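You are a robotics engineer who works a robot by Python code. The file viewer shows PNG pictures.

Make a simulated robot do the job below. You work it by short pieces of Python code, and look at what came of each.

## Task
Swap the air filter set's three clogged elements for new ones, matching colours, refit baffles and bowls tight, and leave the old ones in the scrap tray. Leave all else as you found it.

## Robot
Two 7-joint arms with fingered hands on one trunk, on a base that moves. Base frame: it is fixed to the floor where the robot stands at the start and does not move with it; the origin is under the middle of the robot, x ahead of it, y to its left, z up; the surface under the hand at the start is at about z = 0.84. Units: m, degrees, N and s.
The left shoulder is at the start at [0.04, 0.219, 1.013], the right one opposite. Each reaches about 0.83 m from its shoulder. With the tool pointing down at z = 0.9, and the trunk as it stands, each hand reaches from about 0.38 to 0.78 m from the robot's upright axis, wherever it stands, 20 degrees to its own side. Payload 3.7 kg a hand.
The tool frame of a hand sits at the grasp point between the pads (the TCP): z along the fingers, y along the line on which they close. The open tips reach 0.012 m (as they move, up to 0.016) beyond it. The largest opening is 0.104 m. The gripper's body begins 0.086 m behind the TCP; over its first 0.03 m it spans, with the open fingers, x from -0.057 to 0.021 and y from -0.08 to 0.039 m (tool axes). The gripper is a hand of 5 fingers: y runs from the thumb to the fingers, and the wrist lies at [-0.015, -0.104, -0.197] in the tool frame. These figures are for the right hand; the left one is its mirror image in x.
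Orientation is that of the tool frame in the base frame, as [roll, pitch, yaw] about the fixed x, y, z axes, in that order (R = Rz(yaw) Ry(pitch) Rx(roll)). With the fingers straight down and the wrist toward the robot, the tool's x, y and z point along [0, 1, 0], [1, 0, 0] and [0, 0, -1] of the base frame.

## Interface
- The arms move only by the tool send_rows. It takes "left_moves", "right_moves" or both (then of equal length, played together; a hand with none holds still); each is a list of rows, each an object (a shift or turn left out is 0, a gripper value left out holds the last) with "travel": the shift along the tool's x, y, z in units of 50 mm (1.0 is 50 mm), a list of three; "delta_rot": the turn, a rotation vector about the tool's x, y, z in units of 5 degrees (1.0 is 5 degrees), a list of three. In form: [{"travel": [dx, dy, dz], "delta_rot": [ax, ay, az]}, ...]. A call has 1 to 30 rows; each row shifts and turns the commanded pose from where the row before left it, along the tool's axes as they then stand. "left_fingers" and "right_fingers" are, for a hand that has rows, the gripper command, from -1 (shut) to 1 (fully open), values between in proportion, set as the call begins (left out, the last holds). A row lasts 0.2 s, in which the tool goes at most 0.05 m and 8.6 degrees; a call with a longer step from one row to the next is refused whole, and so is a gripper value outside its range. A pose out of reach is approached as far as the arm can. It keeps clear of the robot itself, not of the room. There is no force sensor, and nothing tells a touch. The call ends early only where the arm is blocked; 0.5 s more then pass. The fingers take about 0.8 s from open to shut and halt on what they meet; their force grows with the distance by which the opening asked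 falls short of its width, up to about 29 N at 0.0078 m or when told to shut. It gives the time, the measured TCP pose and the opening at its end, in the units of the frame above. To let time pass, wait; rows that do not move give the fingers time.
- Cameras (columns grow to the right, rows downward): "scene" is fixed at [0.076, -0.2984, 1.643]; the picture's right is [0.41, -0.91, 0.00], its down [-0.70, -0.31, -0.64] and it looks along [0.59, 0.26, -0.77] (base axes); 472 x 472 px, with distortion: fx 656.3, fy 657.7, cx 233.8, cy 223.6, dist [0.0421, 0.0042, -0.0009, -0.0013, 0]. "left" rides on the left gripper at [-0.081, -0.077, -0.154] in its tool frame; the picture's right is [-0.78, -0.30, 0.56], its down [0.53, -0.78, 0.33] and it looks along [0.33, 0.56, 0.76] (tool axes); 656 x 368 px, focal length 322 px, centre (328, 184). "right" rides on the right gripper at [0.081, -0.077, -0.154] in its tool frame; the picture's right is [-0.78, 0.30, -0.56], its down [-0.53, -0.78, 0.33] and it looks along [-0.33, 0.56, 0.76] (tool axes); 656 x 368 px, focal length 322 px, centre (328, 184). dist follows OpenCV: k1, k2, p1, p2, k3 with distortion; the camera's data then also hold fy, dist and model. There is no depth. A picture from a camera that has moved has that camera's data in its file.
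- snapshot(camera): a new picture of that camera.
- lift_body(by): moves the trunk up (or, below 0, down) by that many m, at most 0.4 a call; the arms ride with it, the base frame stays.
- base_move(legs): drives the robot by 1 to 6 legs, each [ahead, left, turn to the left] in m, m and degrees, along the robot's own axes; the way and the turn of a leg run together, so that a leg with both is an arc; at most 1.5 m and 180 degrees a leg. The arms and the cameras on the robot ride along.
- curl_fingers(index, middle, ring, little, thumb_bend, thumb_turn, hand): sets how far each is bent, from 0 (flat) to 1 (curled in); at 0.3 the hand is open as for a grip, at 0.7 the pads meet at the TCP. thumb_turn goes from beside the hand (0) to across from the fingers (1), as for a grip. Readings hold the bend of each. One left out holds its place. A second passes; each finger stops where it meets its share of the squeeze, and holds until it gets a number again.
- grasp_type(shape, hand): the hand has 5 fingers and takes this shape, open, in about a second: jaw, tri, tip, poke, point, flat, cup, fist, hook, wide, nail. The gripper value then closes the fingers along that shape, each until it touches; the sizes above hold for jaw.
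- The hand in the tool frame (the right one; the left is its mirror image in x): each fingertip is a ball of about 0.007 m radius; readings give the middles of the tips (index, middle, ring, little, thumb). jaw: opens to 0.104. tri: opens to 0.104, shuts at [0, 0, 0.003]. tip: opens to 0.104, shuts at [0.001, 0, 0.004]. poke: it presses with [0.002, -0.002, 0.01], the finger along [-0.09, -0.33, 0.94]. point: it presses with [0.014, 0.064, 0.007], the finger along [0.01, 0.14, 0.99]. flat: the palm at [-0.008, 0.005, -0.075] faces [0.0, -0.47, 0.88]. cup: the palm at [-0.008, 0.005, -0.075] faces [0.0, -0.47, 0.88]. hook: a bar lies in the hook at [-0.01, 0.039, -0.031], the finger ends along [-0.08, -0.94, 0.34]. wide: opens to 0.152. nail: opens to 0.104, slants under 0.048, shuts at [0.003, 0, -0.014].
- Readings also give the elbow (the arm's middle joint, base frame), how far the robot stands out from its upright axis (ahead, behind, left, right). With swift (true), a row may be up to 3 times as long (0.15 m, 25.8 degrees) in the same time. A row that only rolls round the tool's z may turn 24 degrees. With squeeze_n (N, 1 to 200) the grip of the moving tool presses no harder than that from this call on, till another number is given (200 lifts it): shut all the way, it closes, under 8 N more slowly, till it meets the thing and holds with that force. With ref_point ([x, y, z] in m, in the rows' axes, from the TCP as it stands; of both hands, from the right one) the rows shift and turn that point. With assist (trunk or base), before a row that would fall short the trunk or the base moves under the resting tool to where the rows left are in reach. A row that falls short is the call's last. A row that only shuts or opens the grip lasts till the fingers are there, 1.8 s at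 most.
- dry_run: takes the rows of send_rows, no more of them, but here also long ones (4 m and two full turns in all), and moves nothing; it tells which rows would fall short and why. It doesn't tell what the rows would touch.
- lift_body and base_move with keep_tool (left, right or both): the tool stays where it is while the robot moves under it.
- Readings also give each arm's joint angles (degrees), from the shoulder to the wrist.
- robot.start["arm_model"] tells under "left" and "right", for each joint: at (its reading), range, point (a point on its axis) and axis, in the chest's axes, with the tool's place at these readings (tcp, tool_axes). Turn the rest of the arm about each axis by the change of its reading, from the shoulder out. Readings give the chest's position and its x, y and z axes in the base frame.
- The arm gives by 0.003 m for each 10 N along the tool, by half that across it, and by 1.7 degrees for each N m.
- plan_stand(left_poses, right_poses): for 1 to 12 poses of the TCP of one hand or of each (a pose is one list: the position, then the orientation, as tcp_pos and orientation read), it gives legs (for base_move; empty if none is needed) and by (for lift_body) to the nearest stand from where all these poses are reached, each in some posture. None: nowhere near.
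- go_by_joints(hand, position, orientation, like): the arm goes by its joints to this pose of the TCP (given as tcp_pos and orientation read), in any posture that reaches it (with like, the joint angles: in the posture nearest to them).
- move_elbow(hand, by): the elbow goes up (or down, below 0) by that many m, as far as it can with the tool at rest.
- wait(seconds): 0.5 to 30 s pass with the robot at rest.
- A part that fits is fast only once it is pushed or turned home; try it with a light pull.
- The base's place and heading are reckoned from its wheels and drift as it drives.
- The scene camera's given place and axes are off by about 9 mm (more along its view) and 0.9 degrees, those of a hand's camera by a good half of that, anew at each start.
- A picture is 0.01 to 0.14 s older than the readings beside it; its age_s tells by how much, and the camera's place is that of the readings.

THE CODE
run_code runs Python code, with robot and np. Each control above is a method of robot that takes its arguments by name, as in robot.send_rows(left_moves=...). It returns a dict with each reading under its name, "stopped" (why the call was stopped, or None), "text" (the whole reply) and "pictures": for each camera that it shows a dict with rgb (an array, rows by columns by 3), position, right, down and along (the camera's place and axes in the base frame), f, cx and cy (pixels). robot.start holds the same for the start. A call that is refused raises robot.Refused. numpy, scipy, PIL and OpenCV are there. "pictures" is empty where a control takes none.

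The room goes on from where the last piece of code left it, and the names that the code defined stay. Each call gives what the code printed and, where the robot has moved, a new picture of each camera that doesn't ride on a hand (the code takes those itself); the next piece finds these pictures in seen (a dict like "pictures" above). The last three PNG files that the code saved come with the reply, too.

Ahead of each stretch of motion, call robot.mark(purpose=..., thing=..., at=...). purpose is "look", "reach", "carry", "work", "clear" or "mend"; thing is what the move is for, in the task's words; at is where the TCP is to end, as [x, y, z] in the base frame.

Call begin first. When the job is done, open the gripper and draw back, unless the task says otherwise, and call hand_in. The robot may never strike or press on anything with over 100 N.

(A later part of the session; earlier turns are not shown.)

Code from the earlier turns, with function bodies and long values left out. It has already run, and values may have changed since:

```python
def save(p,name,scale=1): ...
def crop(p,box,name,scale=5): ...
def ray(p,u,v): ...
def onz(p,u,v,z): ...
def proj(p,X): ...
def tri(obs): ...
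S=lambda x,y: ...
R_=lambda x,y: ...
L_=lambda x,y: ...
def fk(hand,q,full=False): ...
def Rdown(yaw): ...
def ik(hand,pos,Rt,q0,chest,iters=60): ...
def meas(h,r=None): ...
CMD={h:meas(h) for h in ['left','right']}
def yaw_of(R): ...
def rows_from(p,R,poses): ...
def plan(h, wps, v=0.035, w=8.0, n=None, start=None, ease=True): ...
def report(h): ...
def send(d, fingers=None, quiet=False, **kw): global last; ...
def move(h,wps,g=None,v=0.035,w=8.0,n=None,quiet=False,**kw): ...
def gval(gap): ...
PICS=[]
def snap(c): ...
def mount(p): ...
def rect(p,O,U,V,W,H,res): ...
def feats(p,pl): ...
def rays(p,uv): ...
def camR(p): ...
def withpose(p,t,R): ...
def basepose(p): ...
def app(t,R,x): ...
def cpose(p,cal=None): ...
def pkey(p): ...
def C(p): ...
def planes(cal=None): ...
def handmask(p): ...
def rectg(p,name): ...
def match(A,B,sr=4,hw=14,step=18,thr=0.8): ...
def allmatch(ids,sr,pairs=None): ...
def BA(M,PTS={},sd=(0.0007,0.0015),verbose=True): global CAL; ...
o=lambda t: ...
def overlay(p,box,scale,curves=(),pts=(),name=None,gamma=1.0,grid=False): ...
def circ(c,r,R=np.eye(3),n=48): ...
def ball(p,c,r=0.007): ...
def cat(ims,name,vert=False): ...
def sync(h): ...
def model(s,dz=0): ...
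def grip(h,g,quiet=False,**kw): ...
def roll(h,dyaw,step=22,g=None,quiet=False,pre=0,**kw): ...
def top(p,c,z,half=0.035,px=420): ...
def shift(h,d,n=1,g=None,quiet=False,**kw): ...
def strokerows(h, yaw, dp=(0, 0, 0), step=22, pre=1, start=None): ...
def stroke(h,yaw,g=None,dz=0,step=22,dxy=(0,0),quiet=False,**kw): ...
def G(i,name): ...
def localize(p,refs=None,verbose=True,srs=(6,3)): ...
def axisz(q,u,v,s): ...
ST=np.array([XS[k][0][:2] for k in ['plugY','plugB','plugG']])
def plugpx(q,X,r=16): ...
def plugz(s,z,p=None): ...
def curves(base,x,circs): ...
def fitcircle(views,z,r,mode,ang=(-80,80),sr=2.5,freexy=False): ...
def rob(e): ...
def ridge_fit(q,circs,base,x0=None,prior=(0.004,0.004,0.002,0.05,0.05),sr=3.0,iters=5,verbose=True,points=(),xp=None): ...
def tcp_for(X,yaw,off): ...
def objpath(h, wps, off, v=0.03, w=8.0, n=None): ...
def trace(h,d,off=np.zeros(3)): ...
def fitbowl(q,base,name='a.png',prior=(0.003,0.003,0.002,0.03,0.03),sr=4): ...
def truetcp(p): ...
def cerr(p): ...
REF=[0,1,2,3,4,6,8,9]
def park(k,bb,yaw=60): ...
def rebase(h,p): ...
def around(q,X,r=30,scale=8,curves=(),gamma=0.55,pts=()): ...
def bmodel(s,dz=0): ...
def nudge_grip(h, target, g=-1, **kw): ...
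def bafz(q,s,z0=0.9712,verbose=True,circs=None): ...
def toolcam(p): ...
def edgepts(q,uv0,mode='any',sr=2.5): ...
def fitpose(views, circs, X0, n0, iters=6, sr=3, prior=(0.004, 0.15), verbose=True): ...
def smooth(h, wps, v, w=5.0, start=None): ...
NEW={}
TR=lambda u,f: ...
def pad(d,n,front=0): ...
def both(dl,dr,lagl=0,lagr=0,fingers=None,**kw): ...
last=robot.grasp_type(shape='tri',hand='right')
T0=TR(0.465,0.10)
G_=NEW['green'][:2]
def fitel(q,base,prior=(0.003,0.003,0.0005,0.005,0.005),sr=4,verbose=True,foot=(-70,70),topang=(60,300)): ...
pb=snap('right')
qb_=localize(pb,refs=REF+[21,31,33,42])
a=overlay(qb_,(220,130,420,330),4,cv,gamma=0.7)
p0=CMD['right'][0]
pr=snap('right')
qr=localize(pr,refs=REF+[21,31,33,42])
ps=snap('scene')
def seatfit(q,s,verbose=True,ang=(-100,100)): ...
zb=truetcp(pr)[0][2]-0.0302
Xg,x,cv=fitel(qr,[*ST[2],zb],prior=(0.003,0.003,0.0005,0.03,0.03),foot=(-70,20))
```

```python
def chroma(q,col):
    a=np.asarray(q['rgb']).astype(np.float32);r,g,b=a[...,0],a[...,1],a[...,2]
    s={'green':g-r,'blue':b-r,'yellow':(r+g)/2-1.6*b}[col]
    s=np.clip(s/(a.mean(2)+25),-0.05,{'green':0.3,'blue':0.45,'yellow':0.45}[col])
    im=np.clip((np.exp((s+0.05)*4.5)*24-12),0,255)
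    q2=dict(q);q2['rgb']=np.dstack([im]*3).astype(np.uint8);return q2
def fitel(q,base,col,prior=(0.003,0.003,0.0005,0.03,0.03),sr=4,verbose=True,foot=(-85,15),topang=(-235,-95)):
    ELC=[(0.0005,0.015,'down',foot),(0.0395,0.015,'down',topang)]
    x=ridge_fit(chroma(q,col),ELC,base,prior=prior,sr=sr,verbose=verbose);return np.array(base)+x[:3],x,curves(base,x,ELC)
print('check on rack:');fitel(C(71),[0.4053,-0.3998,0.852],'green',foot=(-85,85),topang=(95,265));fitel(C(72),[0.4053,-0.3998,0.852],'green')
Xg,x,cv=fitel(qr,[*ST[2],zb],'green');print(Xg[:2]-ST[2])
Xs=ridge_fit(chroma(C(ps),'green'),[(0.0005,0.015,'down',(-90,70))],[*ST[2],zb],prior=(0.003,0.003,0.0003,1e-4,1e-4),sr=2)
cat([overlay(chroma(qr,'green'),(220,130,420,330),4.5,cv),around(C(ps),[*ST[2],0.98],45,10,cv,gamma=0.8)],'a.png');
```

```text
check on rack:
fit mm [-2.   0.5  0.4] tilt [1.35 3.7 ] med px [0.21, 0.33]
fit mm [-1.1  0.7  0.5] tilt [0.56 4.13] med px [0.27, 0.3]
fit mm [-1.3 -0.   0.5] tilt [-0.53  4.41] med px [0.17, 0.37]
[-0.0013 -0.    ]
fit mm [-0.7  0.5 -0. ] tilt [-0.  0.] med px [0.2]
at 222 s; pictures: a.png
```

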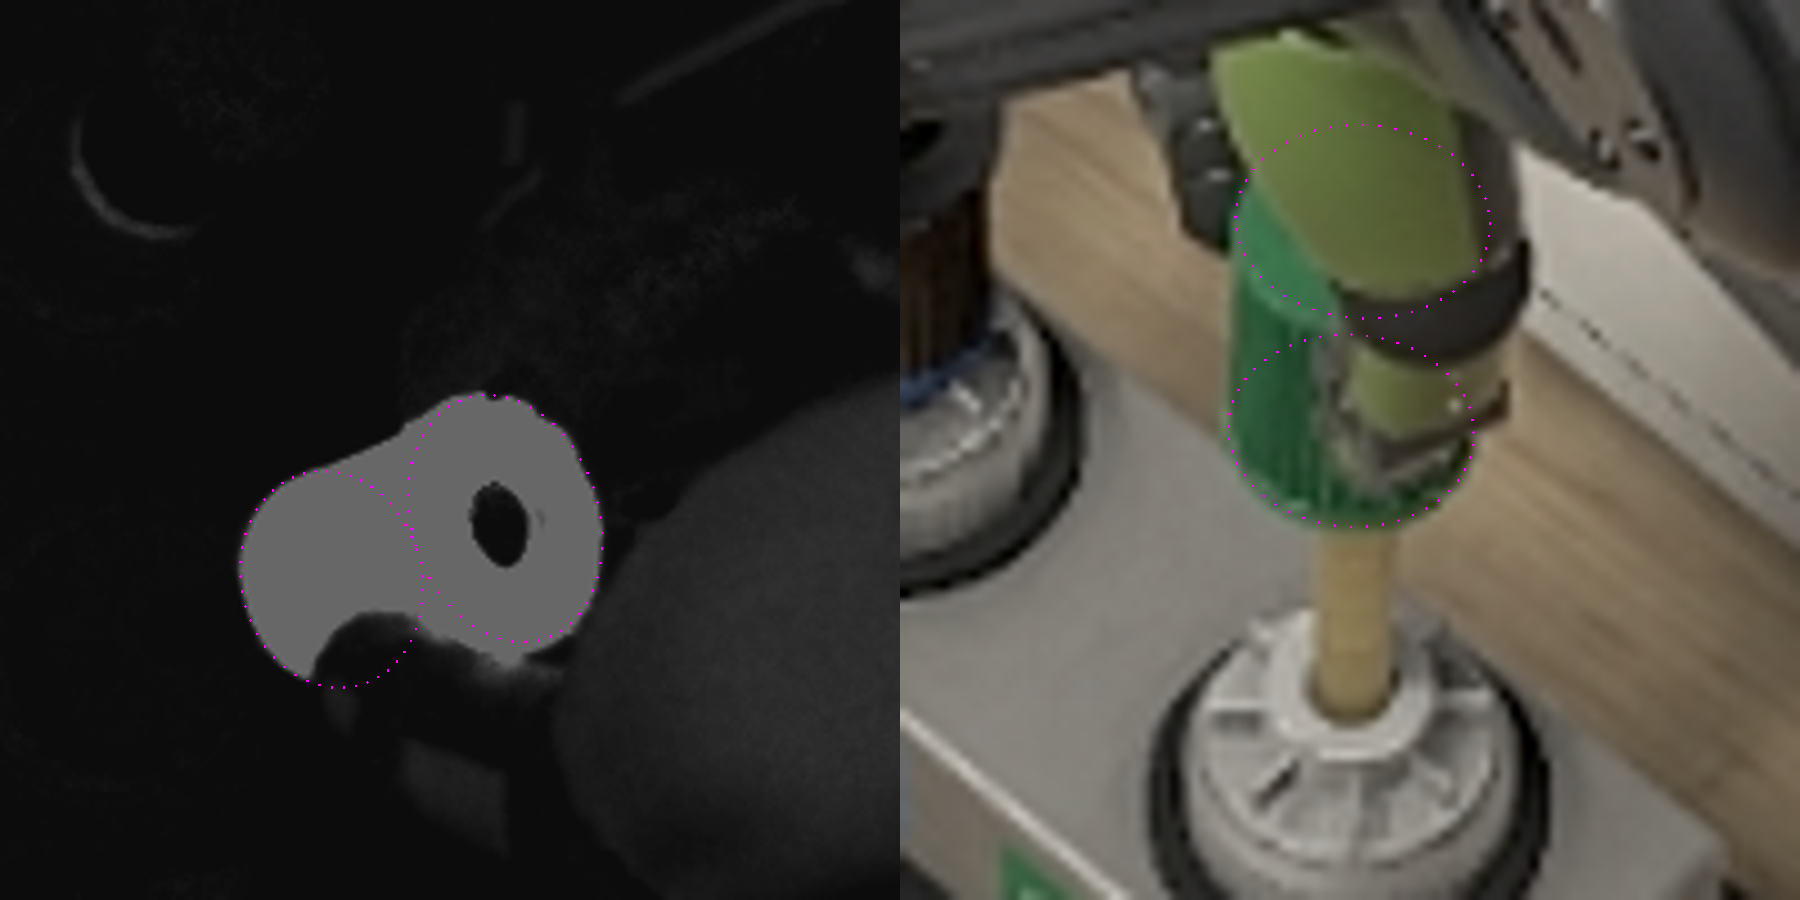

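```python
def fitel(q,base,col,prior=(0.003,0.003,0.0005,0.03,0.03),sr=4,verbose=True,foot=(-85,15),topang=(-235,-95),r=0.0159):
    ELC=[(0.0005,r,'down',foot),(0.0395,r,'down',topang)]
    x=ridge_fit(chroma(q,col),ELC,base,prior=prior,sr=sr,verbose=verbose);return np.array(base)+x[:3],x,curves(base,x,[(0,0.015),(0.04,0.015)])
fitel(C(71),[0.4053,-0.3998,0.852],'green');fitel(qr,[*ST[2],zb],'green')
def steps(h,dxy,dzs,g=None,**kw):
    p0,R=CMD[h];z=np.cumsum(dzs);poses=[(p0+[*dxy,a],R) for a in z]
    return send({h:(rows_from(p0,R,poses),poses[-1])},{h:g} if g is not None else None,**kw)
steps('right',[0,-0.0002],[-0.004,-0.004,-0.003,-0.003,-0.004,-0.008,-0.01,-0.01,-0.007,-0.003,-0.0015])
pr=snap('right');qr=localize(pr,refs=REF+[21,31,33,42]);e=cerr(pr);ps=snap('scene');print(last['right_fingertips'])
Xg,x,cv=fitel(qr,[*ST[2],0.929],'green',prior=(0.0005,0.0005,0.003,0.01,0.01));print(Xg)
cat([overlay(qr,(220,130,420,330),4.5,cv,gamma=0.7),around(C(ps),[*ST[2],0.95],45,10,cv,gamma=0.8)],'a.png');
```

```text
fit mm [-0.3  0.1 -0. ] tilt [-0.88 -0.49] med px [0.17, 0.2]
fit mm [ 0.3 -0.7 -0.1] tilt [-1.62  0.13] med px [0.22, 0.22]
right t=224.6 pos [ 0.5009 -0.1255  0.9592] yaw 130.0 err mm [-0.2  0.1 -0.3] deg [ 0.08  0.06 -0.  ] gap 0.0235 stopped None
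pic 75 right
loc 75 {'board': 103, 'bench': 44} med 0.14 [ 0.9 -1.4  0.6] [-0.03  0.05  0.06]
camera-based err mm [1.2 0.9 0.3] deg [ 0.08  0.03 -0.08]
pic 76 scene
[[0.0078, 0.0155, 0.0033], [-0.0086, 0.0178, 0.0049], [-0.0255, -0.0044, -0.0649], [-0.0373, -0.0045, -0.0698], [0.0015, -0.0203, 0.0028]]
fit mm [ 0.7 -0.2  1.2] tilt [-0.   -0.24] med px [1.43, 0.37]
[ 0.5019 -0.1256  0.9302]
at 225 s; pictures: scene, a.png
```

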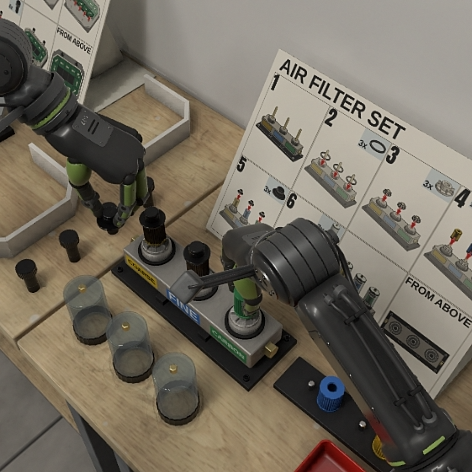

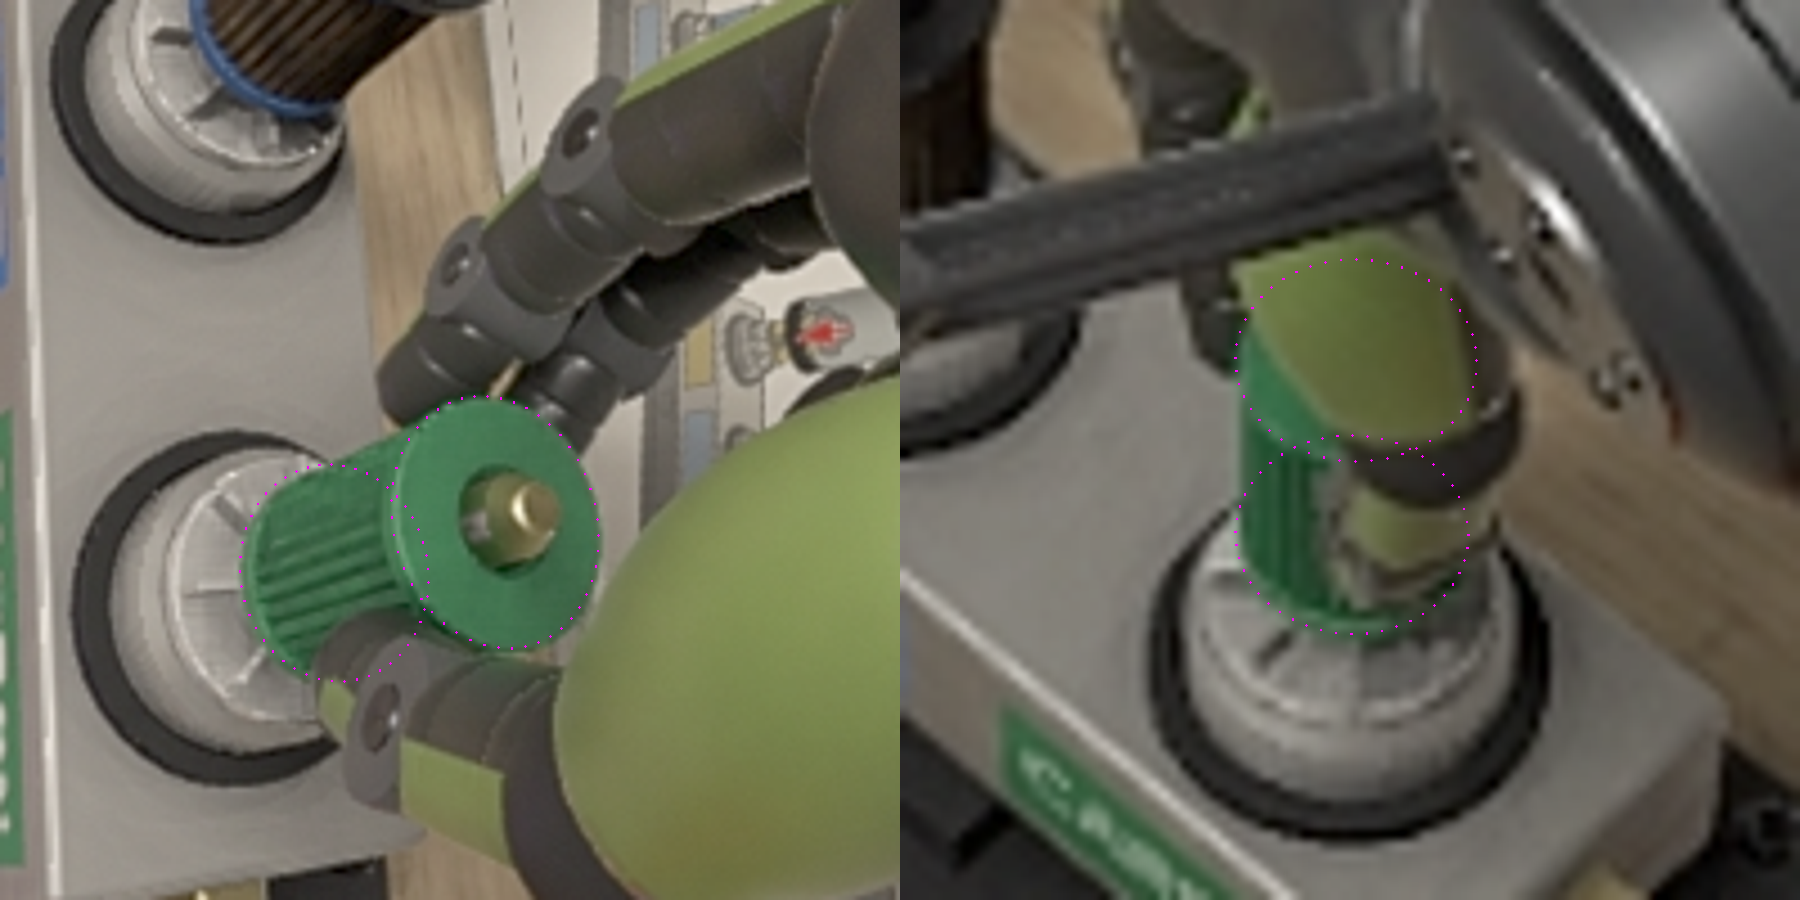

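```python
robot.mark(purpose='work',thing='new green element',at=list(CMD['right'][0]-[0,0,0.002]))
z1=truetcp(pr)[0][2]
steps('right',[0,0],[-0.002])
pr=snap('right');qr=localize(pr,refs=REF+[21,31,33,42]);e=cerr(pr);print(truetcp(pr)[0][2]-z1)
Xg,x,cv=fitel(qr,[*ST[2],0.929],'green',prior=(0.0005,0.0005,0.003,0.01,0.01));print(Xg)
print('old blue foot',ridge_fit(chroma(qr,'blue'),[(0.0005,0.0155,'down',(-70,70))],[*ST[1],0.929],prior=(0.0003,0.0003,0.003,1e-4,1e-4)))
print('new green foot',ridge_fit(chroma(qr,'green'),[(0.0005,0.0159,'down',(-80,15))],[*ST[2],0.929],prior=(0.0003,0.0003,0.003,1e-4,1e-4)))
```

```text
right t=225.3 pos [ 0.5005 -0.1247  0.9578] yaw 130.0 err mm [-0.6  0.9  0.3] deg [ 0.14 -0.01 -0.  ] gap 0.0238 stopped None
pic 77 right
loc 77 {'board': 108, 'bench': 44} med 0.13 [ 1.9 -0.8  0.7] [-0.07  0.03  0.07]
camera-based err mm [1.3 0.7 1.1] deg [ 0.13 -0.   -0.11]
-0.0012204861175900694
fit mm [ 0.7 -0.2 -0. ] tilt [-0.04 -0.26] med px [1.53, 0.21]
[ 0.5018 -0.1256  0.929 ]
fit mm [-0.   0.  -0.2] tilt [-0. -0.] med px [0.2]
old blue foot [-0.      0.     -0.0002 -0.     -0.    ]
fit mm [ 0.  -0.3  2.7] tilt [ 0. -0.] med px [0.5]
new green foot [ 0.     -0.0003  0.0027  0.     -0.    ]
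at 225 s; pictures: scene
```

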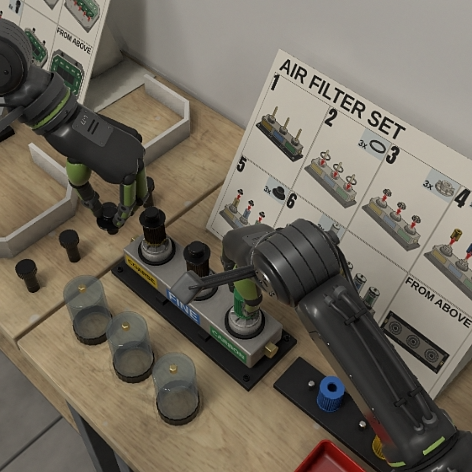

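```python
robot.mark(purpose='clear',thing='new green element',at=[0.44,-0.27,1.02])
grip('right',gval(0.048),quiet=True)
pr=snap('right');qr=localize(pr,refs=REF+[21,31,33,42]);e=cerr(pr)
Xg,x,cv=fitel(qr,[*ST[2],0.929],'green',prior=(0.0005,0.0005,0.003,0.01,0.01),foot=(-85,85));print(Xg)
a=overlay(qr,(240,150,400,310),5,cv,gamma=0.7)
pl=snap('left');ql=localize(pl);cerr(pl);ps=snap('scene')
def fitbaf(pl,ps,off0,scene_mask=None,prior=(0.0015,0.04),sr=2.5):
    ql=C(pl);t,R=truetcp(pl)
    views=[(ql,lambda ci,u,n:((n[:,0]>0.25)*(n[:,1]<0.75) if ci==0 else (n[:,1]<0.45)*(n[:,0]<0.3) if ci==1 else n[:,0]>0.6)*1.0)]
    if ps is not None: views.append((C(ps),scene_mask))
    return fitpose(views,[(0,0.0178,'up'),(0.0135,0.0098,'any')],t+R@off0,[0,0,1],prior=prior,sr=sr),(t,R)
(Xb,Rb),(t,R)=fitbaf(pl,None,np.array([-0.0005,-0.009,0.0105]));print('in tool',R.T@(Xb-t))
cv=[circ(Xb,0.0178,Rb),circ(Xb+0.0135*Rb[:,2],0.0098,Rb)]
cat([a,overlay(ql,(280,190,380,290),8,cv,gamma=0.5)],'a.png');around(C(ps),Xb,30,13,cv).save('b.png')
```

```text
pic 78 right
loc 78 {'board': 111, 'bench': 45} med 0.14 [ 0.6 -0.   0.5] [ 0.1  -0.04 -0.11]
camera-based err mm [ 1.8 -0.1  0.7] deg [ 0.08  0.05 -0.14]
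fit mm [ 0.6 -0.4 -1.3] tilt [ 0.76 -0.39] med px [1.46, 0.21]
[ 0.5018 -0.1258  0.9277]
pic 79 left
loc 79 {'board': 247, 'bench': 204} med 0.07 [0.2 0.1 1.4] [ 0.04 -0.02  0.04]
camera-based err mm [-0.2  0.8 -0.8] deg [ 0.01 -0.23  0.25]
pic 80 scene
centre [0.4961 0.0532 1.0299] axis [-0.0084  0.0064  0.9999] tilt 0.6
in tool [-0.0023 -0.008   0.0093]
at 227 s; pictures: scene, a.png, b.png
```

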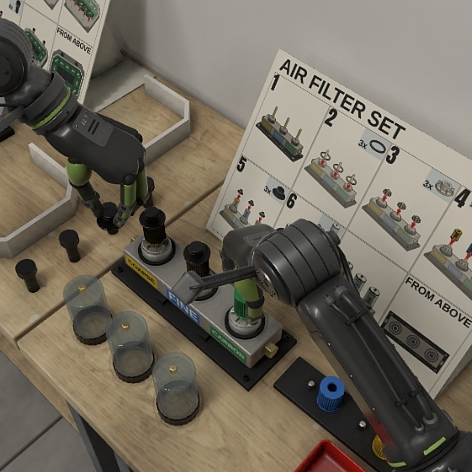

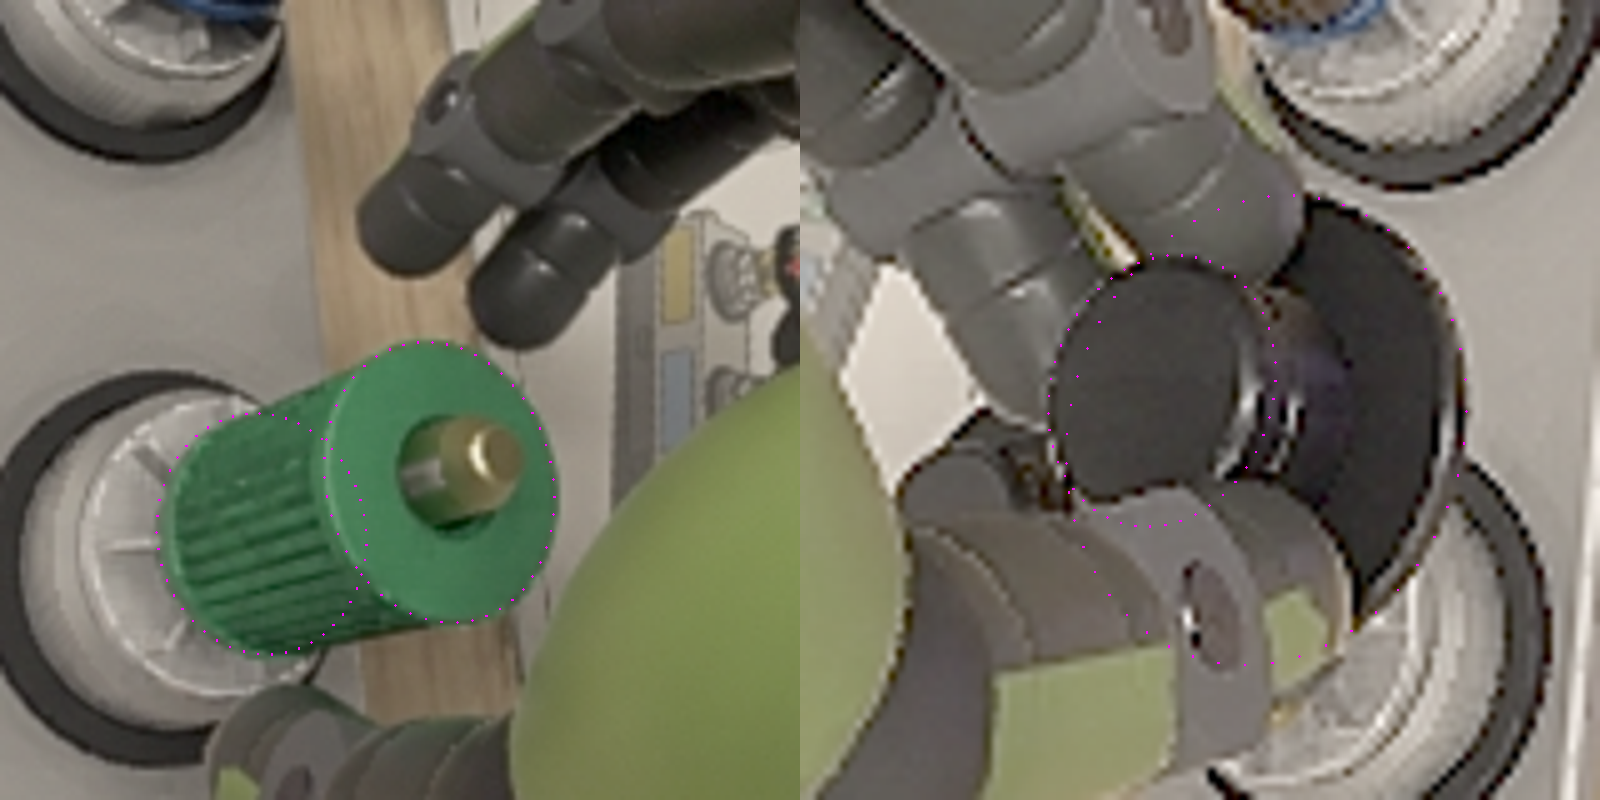

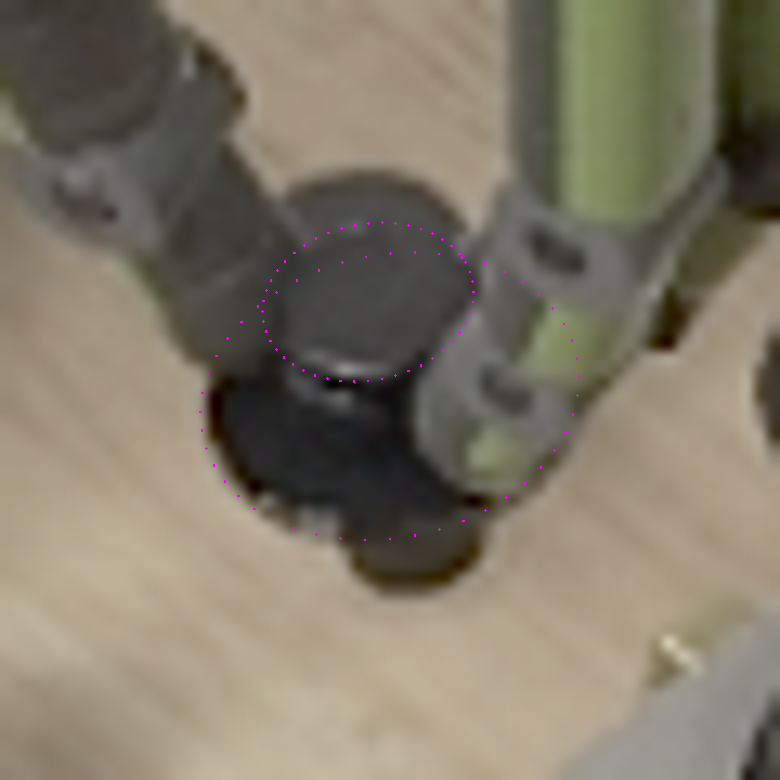

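```python
offb=np.array([-0.0018,-0.0081,0.0098])
rebase('left',pl)
robot.mark(purpose='carry',thing='carbon baffle',at=list(tcp_for([*ST[2],0.9712],10,offb)))
p0=CMD['right'][0]
dr=plan('right',[(p0+[0,0,0.036],130),([0.485,-0.17,1.012],128),([0.44,-0.275,1.0],125)],v=0.035)
dl=objpath('left',[([0.498,-0.06,1.022],10),([*(ST[2]+[0,0.004]),1.0],10),([*ST[2],0.9845],10)],offb,v=0.03)
print(len(dl[0]),len(dr[0]))
both(dl,dr,lagl=4)
pl=snap('left');ql=localize(pl,refs=REF+[21,31,33]);cerr(pl);ps=snap('scene');pr=snap('right');qr=localize(pr,refs=REF+[21,31,33]);cerr(pr)
(Xb,Rb),(t,R)=fitbaf(pl,None,offb);print('in tool',R.T@(Xb-t),'rel',Xb[:2]-ST[2],last['left_fingertips']);seatfit(ql,ST[2])
cv=[circ(Xb,0.0178,Rb),circ(Xb+0.0135*Rb[:,2],0.0098,Rb),circ([*ST[2],0.969],0.015)]
cat([overlay(ql,(280,190,400,310),7,cv,gamma=0.5),around(C(ps),Xb,30,14,cv)],'a.png');around(qr,Xb,40,11,cv).save('b.png')
```

```text
7 6
left t=229.4 pos [ 0.5053 -0.1341  0.995 ] yaw 10.3 err mm [ 1.  -1.1  0.7] deg [ 0.12 -0.08  0.3 ] gap 0.0076 stopped None
right t=229.4 pos [ 0.4398 -0.2749  1.    ] yaw 125.2 err mm [-0.2  0.1  0. ] deg [-0.01  0.36  0.2 ] gap 0.0481 stopped None
pic 81 left
loc 81 {'board': 74, 'bench': 304} med 0.09 [0.4 0.4 0.2] [-0.   -0.01  0.07]
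camera-based err mm [ 0.9 -0.7  0.2] deg [ 0.14 -0.12  0.25]
pic 82 scene
pic 83 right
loc 83 {'board': 599, 'bench': 311} med 0.10 [0.2 0.5 0.7] [ 0.11  0.03 -0.04]
camera-based err mm [ 0.5 -0.1 -0.5] deg [0.03 0.28 0.28]
centre [ 0.5023 -0.1267  0.9849] axis [-0.0042 -0.0022  1.    ] tilt 0.3
in tool [-0.0017 -0.0074  0.0096] rel [ 0.0012 -0.0013] [[-0.0093, 0.0056, 0.0043], [0.0087, 0.0026, 0.004], [0.0248, -0.003, -0.065], [0.0371, -0.0066, -0.0715], [-0.0013, -0.0221, 0.0028]]
seat offset mm [-0.2 -0.3  0. ]
at 229 s; pictures: scene, a.png, b.png
```

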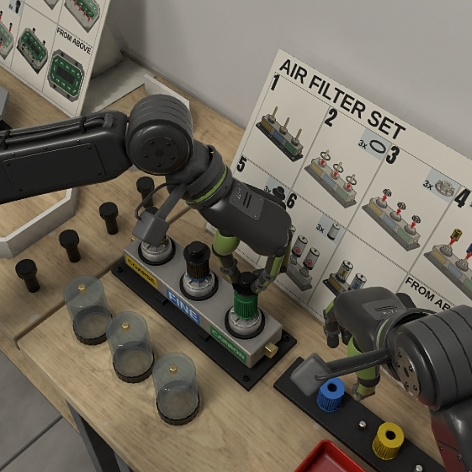

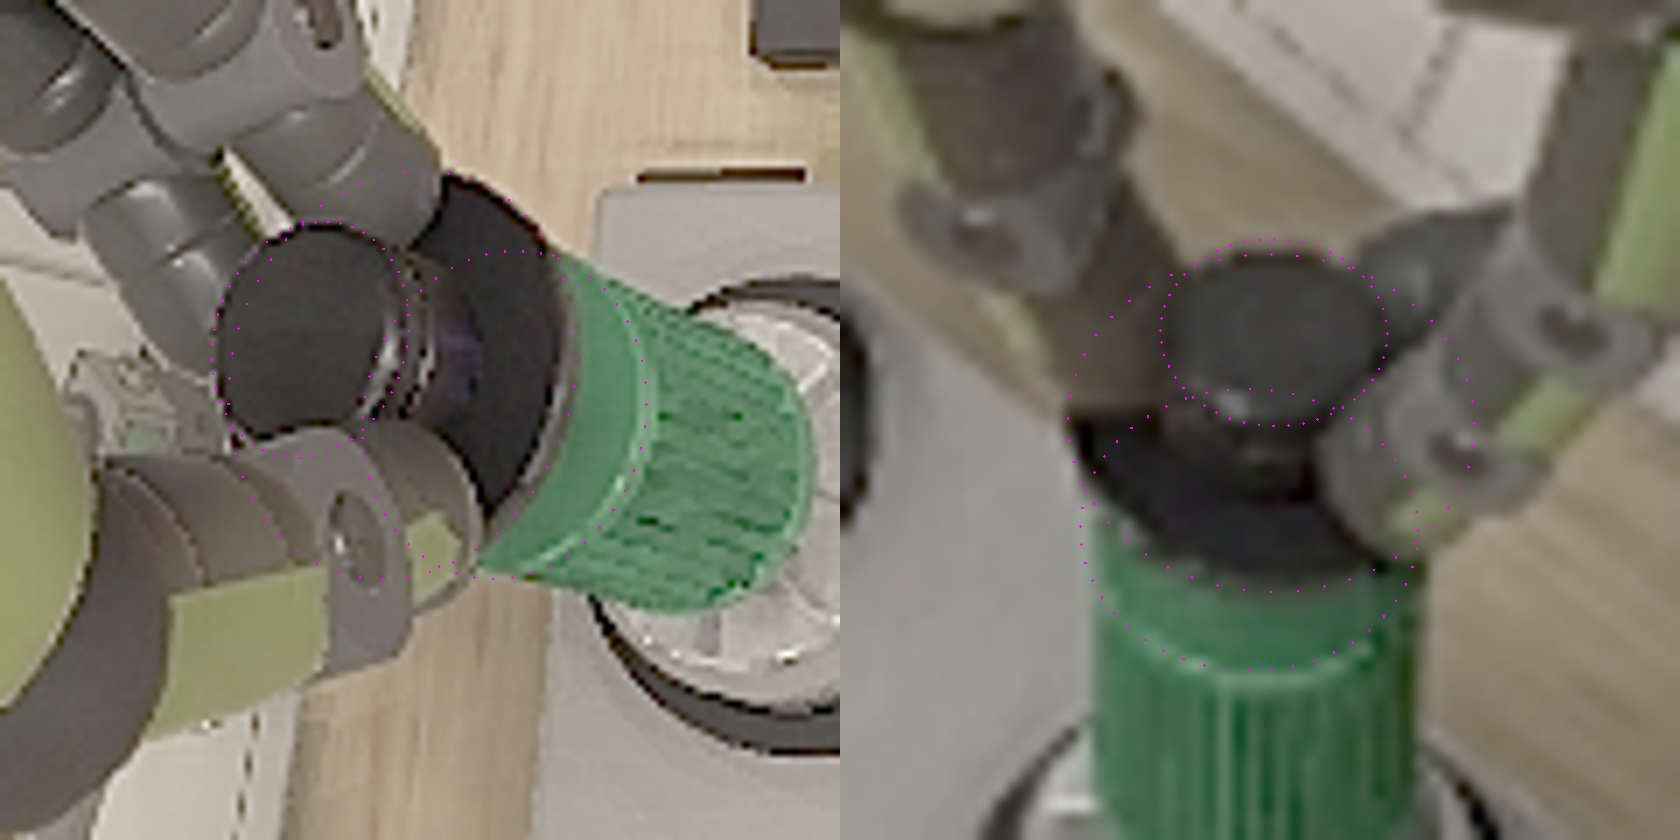

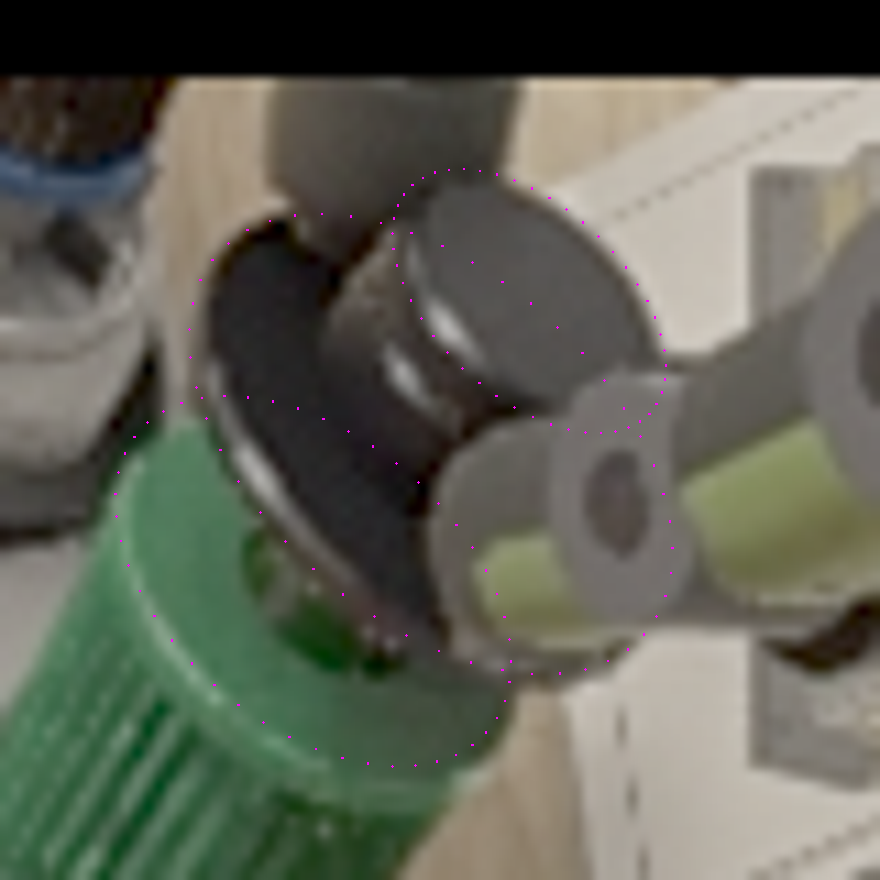

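```python
robot.mark(purpose='work',thing='carbon baffle',at=list(CMD['left'][0]+[-0.0014,0.0009,-0.018]))
steps('left',[-0.0014,0.0009],[-0.002,-0.003,-0.003,-0.003,-0.003])
def look_baf(k,off,name='a.png',right=True):
    pl=snap('left');ql=localize(pl,refs=REF+[21,31,33],verbose=False);cerr(pl);ps=snap('scene')
    (Xb,Rb),(t,R)=fitbaf(pl,None,off);print('in tool',R.T@(Xb-t),'rel',Xb[:2]-ST[k],last['left_fingertips'])
    cv=[circ([*ST[k],0.9712],0.0178),circ([*ST[k],0.9847],0.0098)]
    ims=[overlay(ql,(280,190,400,310),5,cv,gamma=0.5),around(C(ps),[*ST[k],0.972],25,12,cv)]
    if right:
        pr=snap('right');qr=localize(pr,refs=REF+[21,31,33],verbose=False);ims.append(around(qr,[*ST[k],0.972],33,9,cv))
    cat(ims,name);return pl
pl=look_baf(2,offb)
```

```text
left t=230.8 pos [ 0.5042 -0.1323  0.9826] yaw 10.3 err mm [ 1.3 -0.2  2.3] deg [ 0.04 -0.2   0.3 ] gap 0.0076 stopped None
pic 84 left
camera-based err mm [ 0.9 -1.1  1.3] deg [ 0.04 -0.21  0.22]
pic 85 scene
centre [ 0.5009 -0.1262  0.972 ] axis [-0.0013 -0.004   1.    ] tilt 0.2
in tool [-0.0016 -0.0075  0.0096] rel [-0.0002 -0.0008] [[-0.0093, 0.0056, 0.0043], [0.0087, 0.0026, 0.004], [0.0248, -0.003, -0.065], [0.0371, -0.0066, -0.0715], [-0.0013, -0.0221, 0.0028]]
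pic 86 right
at 231 s; pictures: scene, a.png
```

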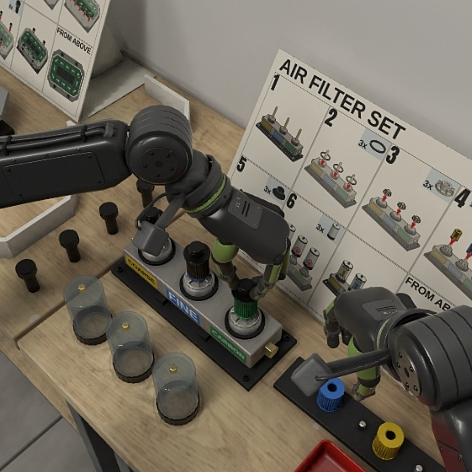

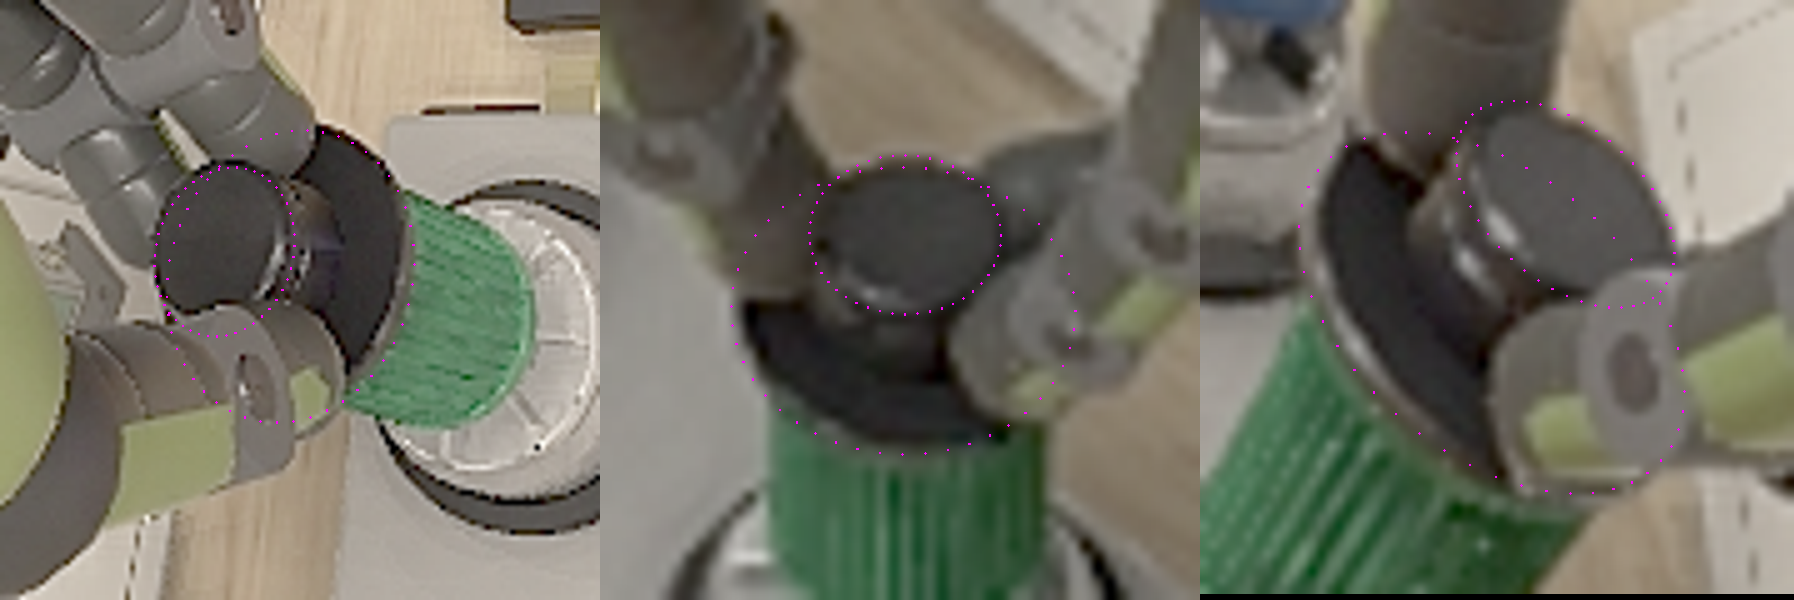

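```python
def bafh(p,k):
    q=C(p);x=ridge_fit(q,[(0,0.0178,'up',(5,75)),(0.0135,0.0098,'up',(110,215))],[*ST[k],0.9712],prior=(0.0006,0.0006,0.003,1e-4,1e-4),sr=2.5,verbose=False);return (x[:3]*1000).round(2)
for i in [45,46,48,51,84]: print(i,bafh(PICS[i],2))
steps('left',[0,0],[-0.002,-0.002,-0.001])
pl=look_baf(2,offb);print(bafh(pl,2))
```

```text
45 [-0.23 -0.09  0.05]
46 [ 0.12 -0.05  0.11]
48 [-0.19 -0.17 -0.09]
51 [ 0.07 -0.22 -0.26]
84 [-0.42 -0.66  1.13]
left t=231.8 pos [ 0.5052 -0.1332  0.9801] yaw 10.3 err mm [ 2.3 -1.1  4.8] deg [-0.05 -0.31  0.3 ] gap 0.008 stopped None
pic 87 left
camera-based err mm [ 1.1 -1.   5.2] deg [-0.1  -0.36  0.24]
pic 88 scene
centre [ 0.5013 -0.1259  0.9709] axis [0.0022 0.0022 1.    ] tilt 0.2
in tool [-0.0014 -0.0076  0.0095] rel [ 0.0002 -0.0005] [[-0.0096, 0.0048, 0.0035], [0.0087, 0.0026, 0.004], [0.0248, -0.003, -0.065], [0.0371, -0.0066, -0.0715], [-0.0013, -0.0221, 0.0028]]
pic 89 right
[-0.17 -0.17  0.33]
at 232 s; pictures: scene, a.png
```

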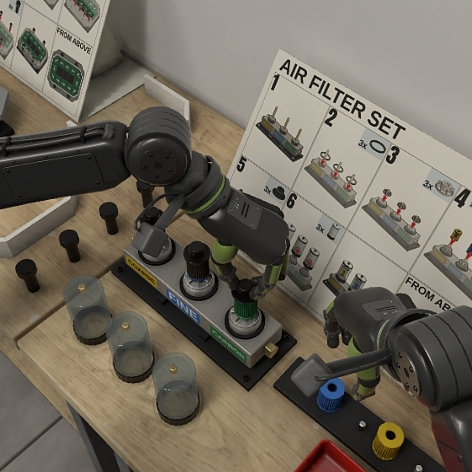

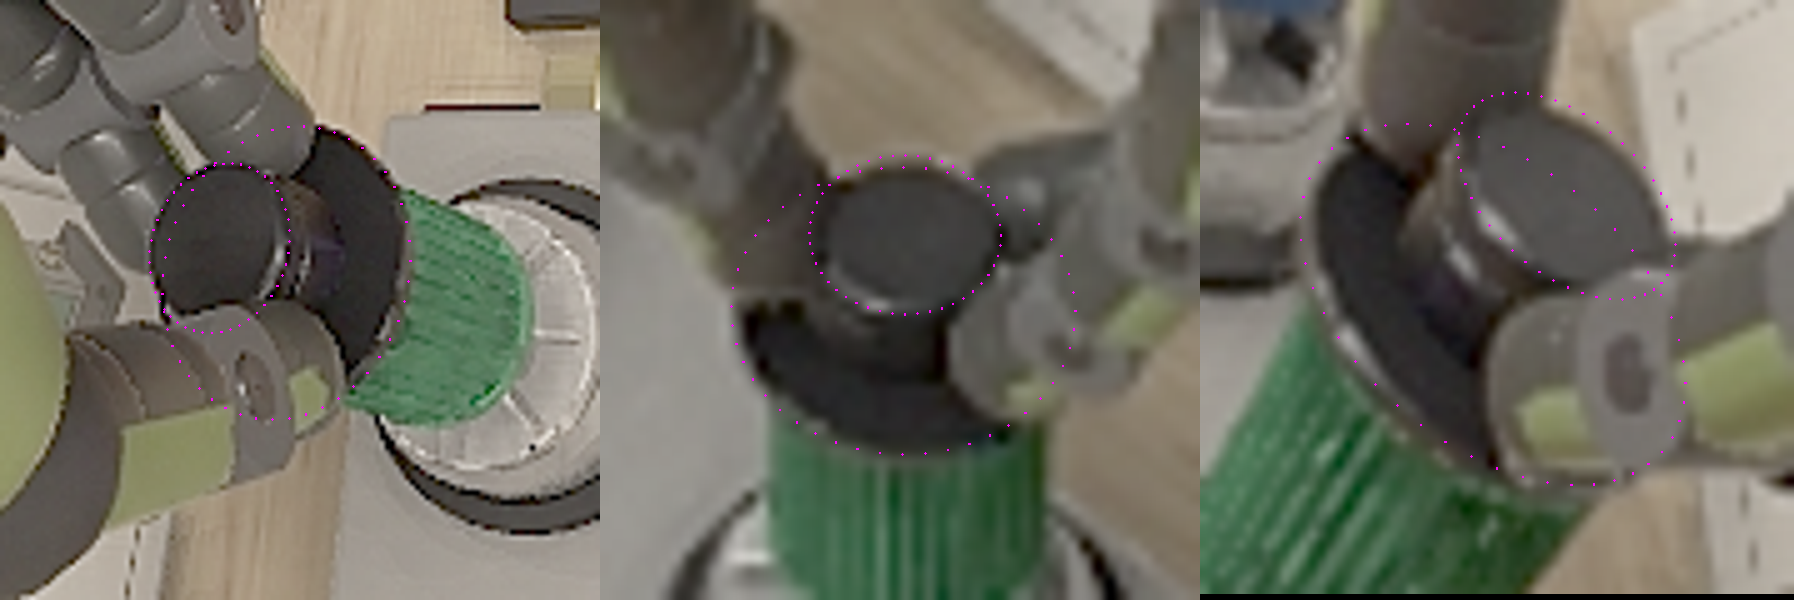

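```python
steps('left',[0,0],[-0.002])
pl=snap('left');localize(pl,refs=REF+[21,31,33],verbose=False);cerr(pl);print(bafh(pl,2))
steps('left',[0,0],[0.004,0.003,0.002])
pl=look_baf(2,offb);print(bafh(pl,2))
```

```text
left t=232.2 pos [ 0.5054 -0.1332  0.98  ] yaw 10.4 err mm [ 2.5 -1.1  6.7] deg [-0.09 -0.63  0.4 ] gap 0.0079 stopped None
pic 90 left
camera-based err mm [ 1.4 -0.9  6.9] deg [-0.11 -0.52  0.37]
[-0.33 -0.37 -0.15]
left t=233.1 pos [ 0.5056 -0.1327  0.9806] yaw 10.4 err mm [ 2.7 -0.6 -1.7] deg [-0.08 -0.12  0.4 ] gap 0.0076 stopped None
pic 91 left
camera-based err mm [ 1.4 -0.5 -1.7] deg [-0.07 -0.02  0.4 ]
pic 92 scene
centre [ 0.5011 -0.1257  0.9708] axis [-0.0036  0.0003  1.    ] tilt 0.2
in tool [-0.002  -0.0074  0.0098] rel [-0.0001 -0.0003] [[-0.0085, 0.0061, 0.0037], [0.0082, 0.0026, 0.0042], [0.0248, -0.003, -0.065], [0.0371, -0.0066, -0.0715], [-0.0013, -0.0221, 0.0028]]
pic 93 right
[-0.21 -0.22 -0.1 ]
at 233 s; pictures: scene, a.png
```

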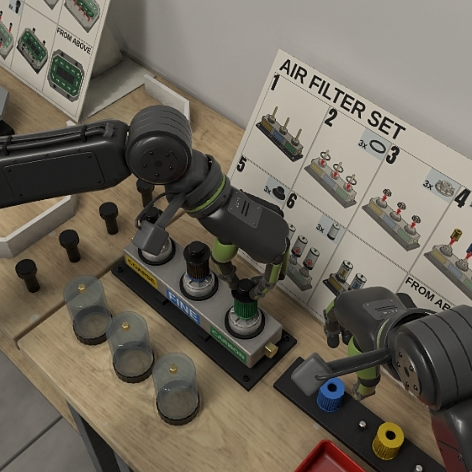

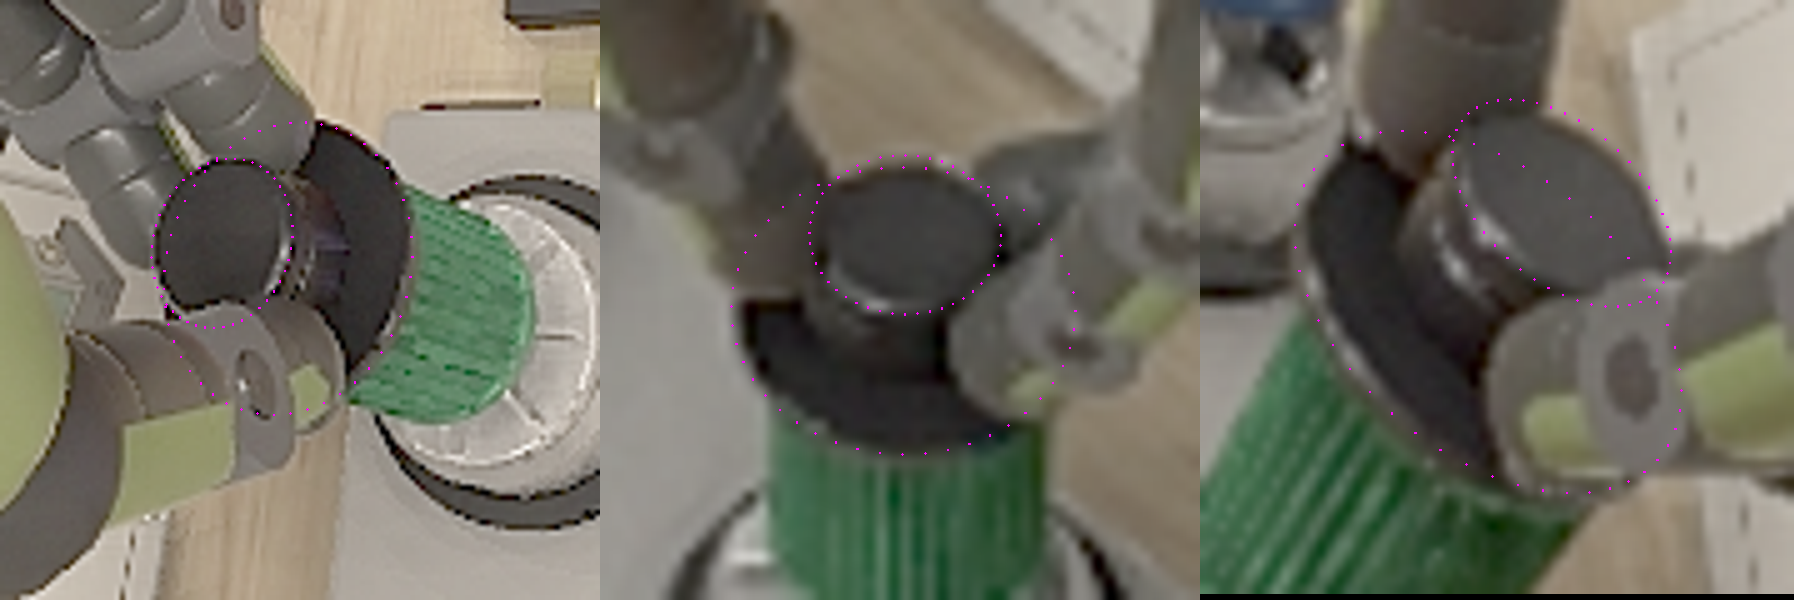

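```python
robot.mark(purpose='clear',thing='carbon baffle',at=list(CMD['left'][0]+[0,0,0.02]))
grip('left',gval(0.042),quiet=True)
pl=snap('left');localize(pl,refs=REF+[21,31,33],verbose=False);cerr(pl);print('seated',bafh(pl,2));rebase('left',pl)
ST[2]+=[-0.0001,-0.0003]
robot.mark(purpose='reach',thing='fine baffle',at=[*ST[1],0.9818])
p0=CMD['left'][0]
move('left',[(p0+[0.001,0.003,0.017],10),([*((ST[1]+ST[2])/2),1.008],10),([*(ST[1]-[0.001,0.003]),0.999],10),([*ST[1],0.9818],10)],v=0.02)
pl=snap('left');ql=localize(pl,refs=REF+[21,31,33]);cerr(pl);print(bafh(pl,1));seatfit(ql,ST[1])
overlay(ql,(240,150,440,330),4.5,bmodel(ST[1]),gamma=0.55,name='a.png');
```

```text
pic 94 left
camera-based err mm [ 0.9 -0.9  0.8] deg [-0.13  0.11  0.31]
seated [-0.25 -0.28 -0.19]
left t=236.4 pos [ 0.5305 -0.0468  0.9816] yaw 10.3 err mm [-0.2 -1.6 -0.2] deg [0.  0.  0.3] gap 0.0435 stopped None
pic 95 left
loc 95 {'board': 374, 'bench': 243} med 0.08 [ 0.6  1.  -0.6] [ 0.09  0.03 -0.1 ]
camera-based err mm [-0.7 -0.6 -0.4] deg [-0.11  0.09  0.32]
[-0.13  0.14 -0.4 ]
seat offset mm [-0.3  0.5 -0. ]
at 236 s; pictures: scene, a.png
```

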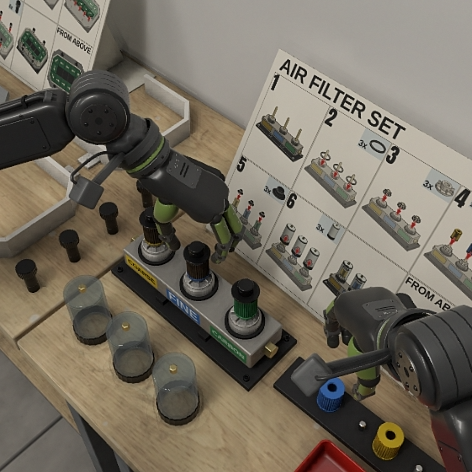

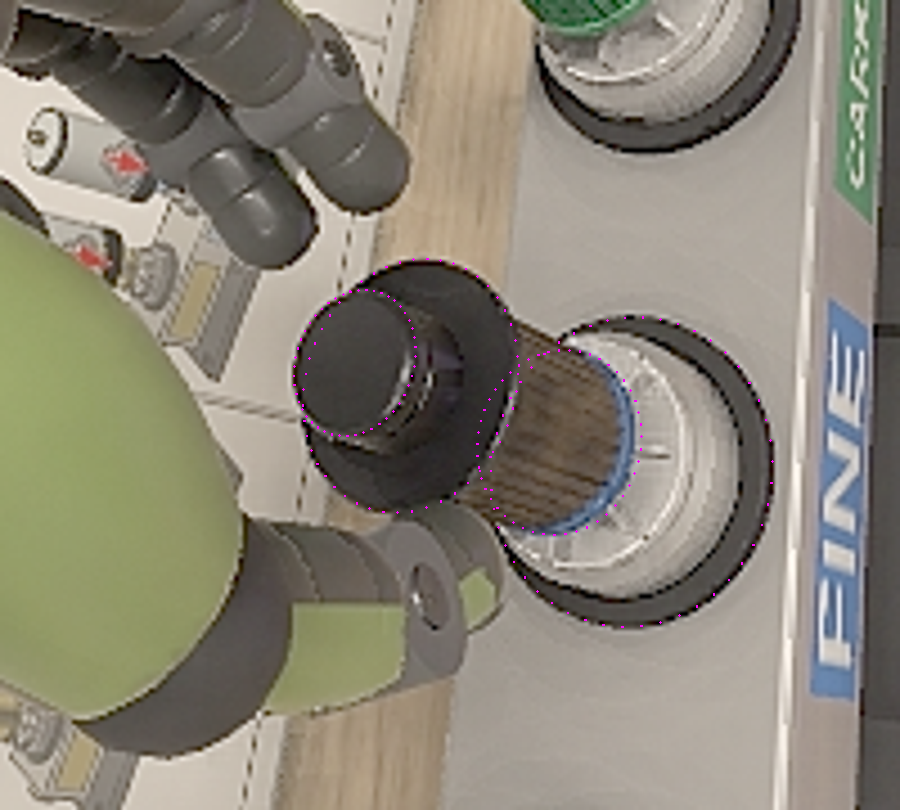

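```python
rebase('left',pl)
robot.mark(purpose='work',thing='fine baffle',at=[*ST[1],0.99])
nudge_grip('left',[*(ST[1]+[-0.0002,0.0003]),0.9812],squeeze_n=16);print(last['left_fingertips'])
steps('left',[0,0],[0.0015]*5)
offb=np.array([0,0,0.0105])
pl=look_baf(1,offb,right=False)
```

```text
left t=237.9 pos [ 0.531  -0.0454  0.982 ] yaw 10.3 err mm [ 0.5 -0.5  0.8] deg [-0.12  0.08  0.3 ] gap 0.0148 stopped None
[[-0.0086, 0.0127, 0.0032], [0.0089, 0.013, 0.0043], [0.0246, -0.007, -0.0552], [0.0369, -0.0078, -0.0609], [-0.0003, -0.0165, 0.0032]]
left t=239.3 pos [ 0.5318 -0.0454  0.991 ] yaw 10.3 err mm [ 1.3 -0.5  2.3] deg [-0.1  -0.02  0.3 ] gap 0.0123 stopped None
pic 96 left
camera-based err mm [0.3 0.1 0.9] deg [-0.13  0.07  0.34]
pic 97 scene
centre [ 0.5303 -0.0448  0.9786] axis [-0.0043 -0.001   1.    ] tilt 0.3
in tool [-0.0004 -0.0001  0.011 ] rel [-0.0004  0.0004] [[-0.009, 0.0121, 0.0041], [0.0092, 0.0116, 0.0026], [0.0255, -0.0057, -0.0654], [0.0356, -0.0066, -0.0703], [0.0, -0.015, 0.003]]
at 239 s; pictures: scene, a.png
```

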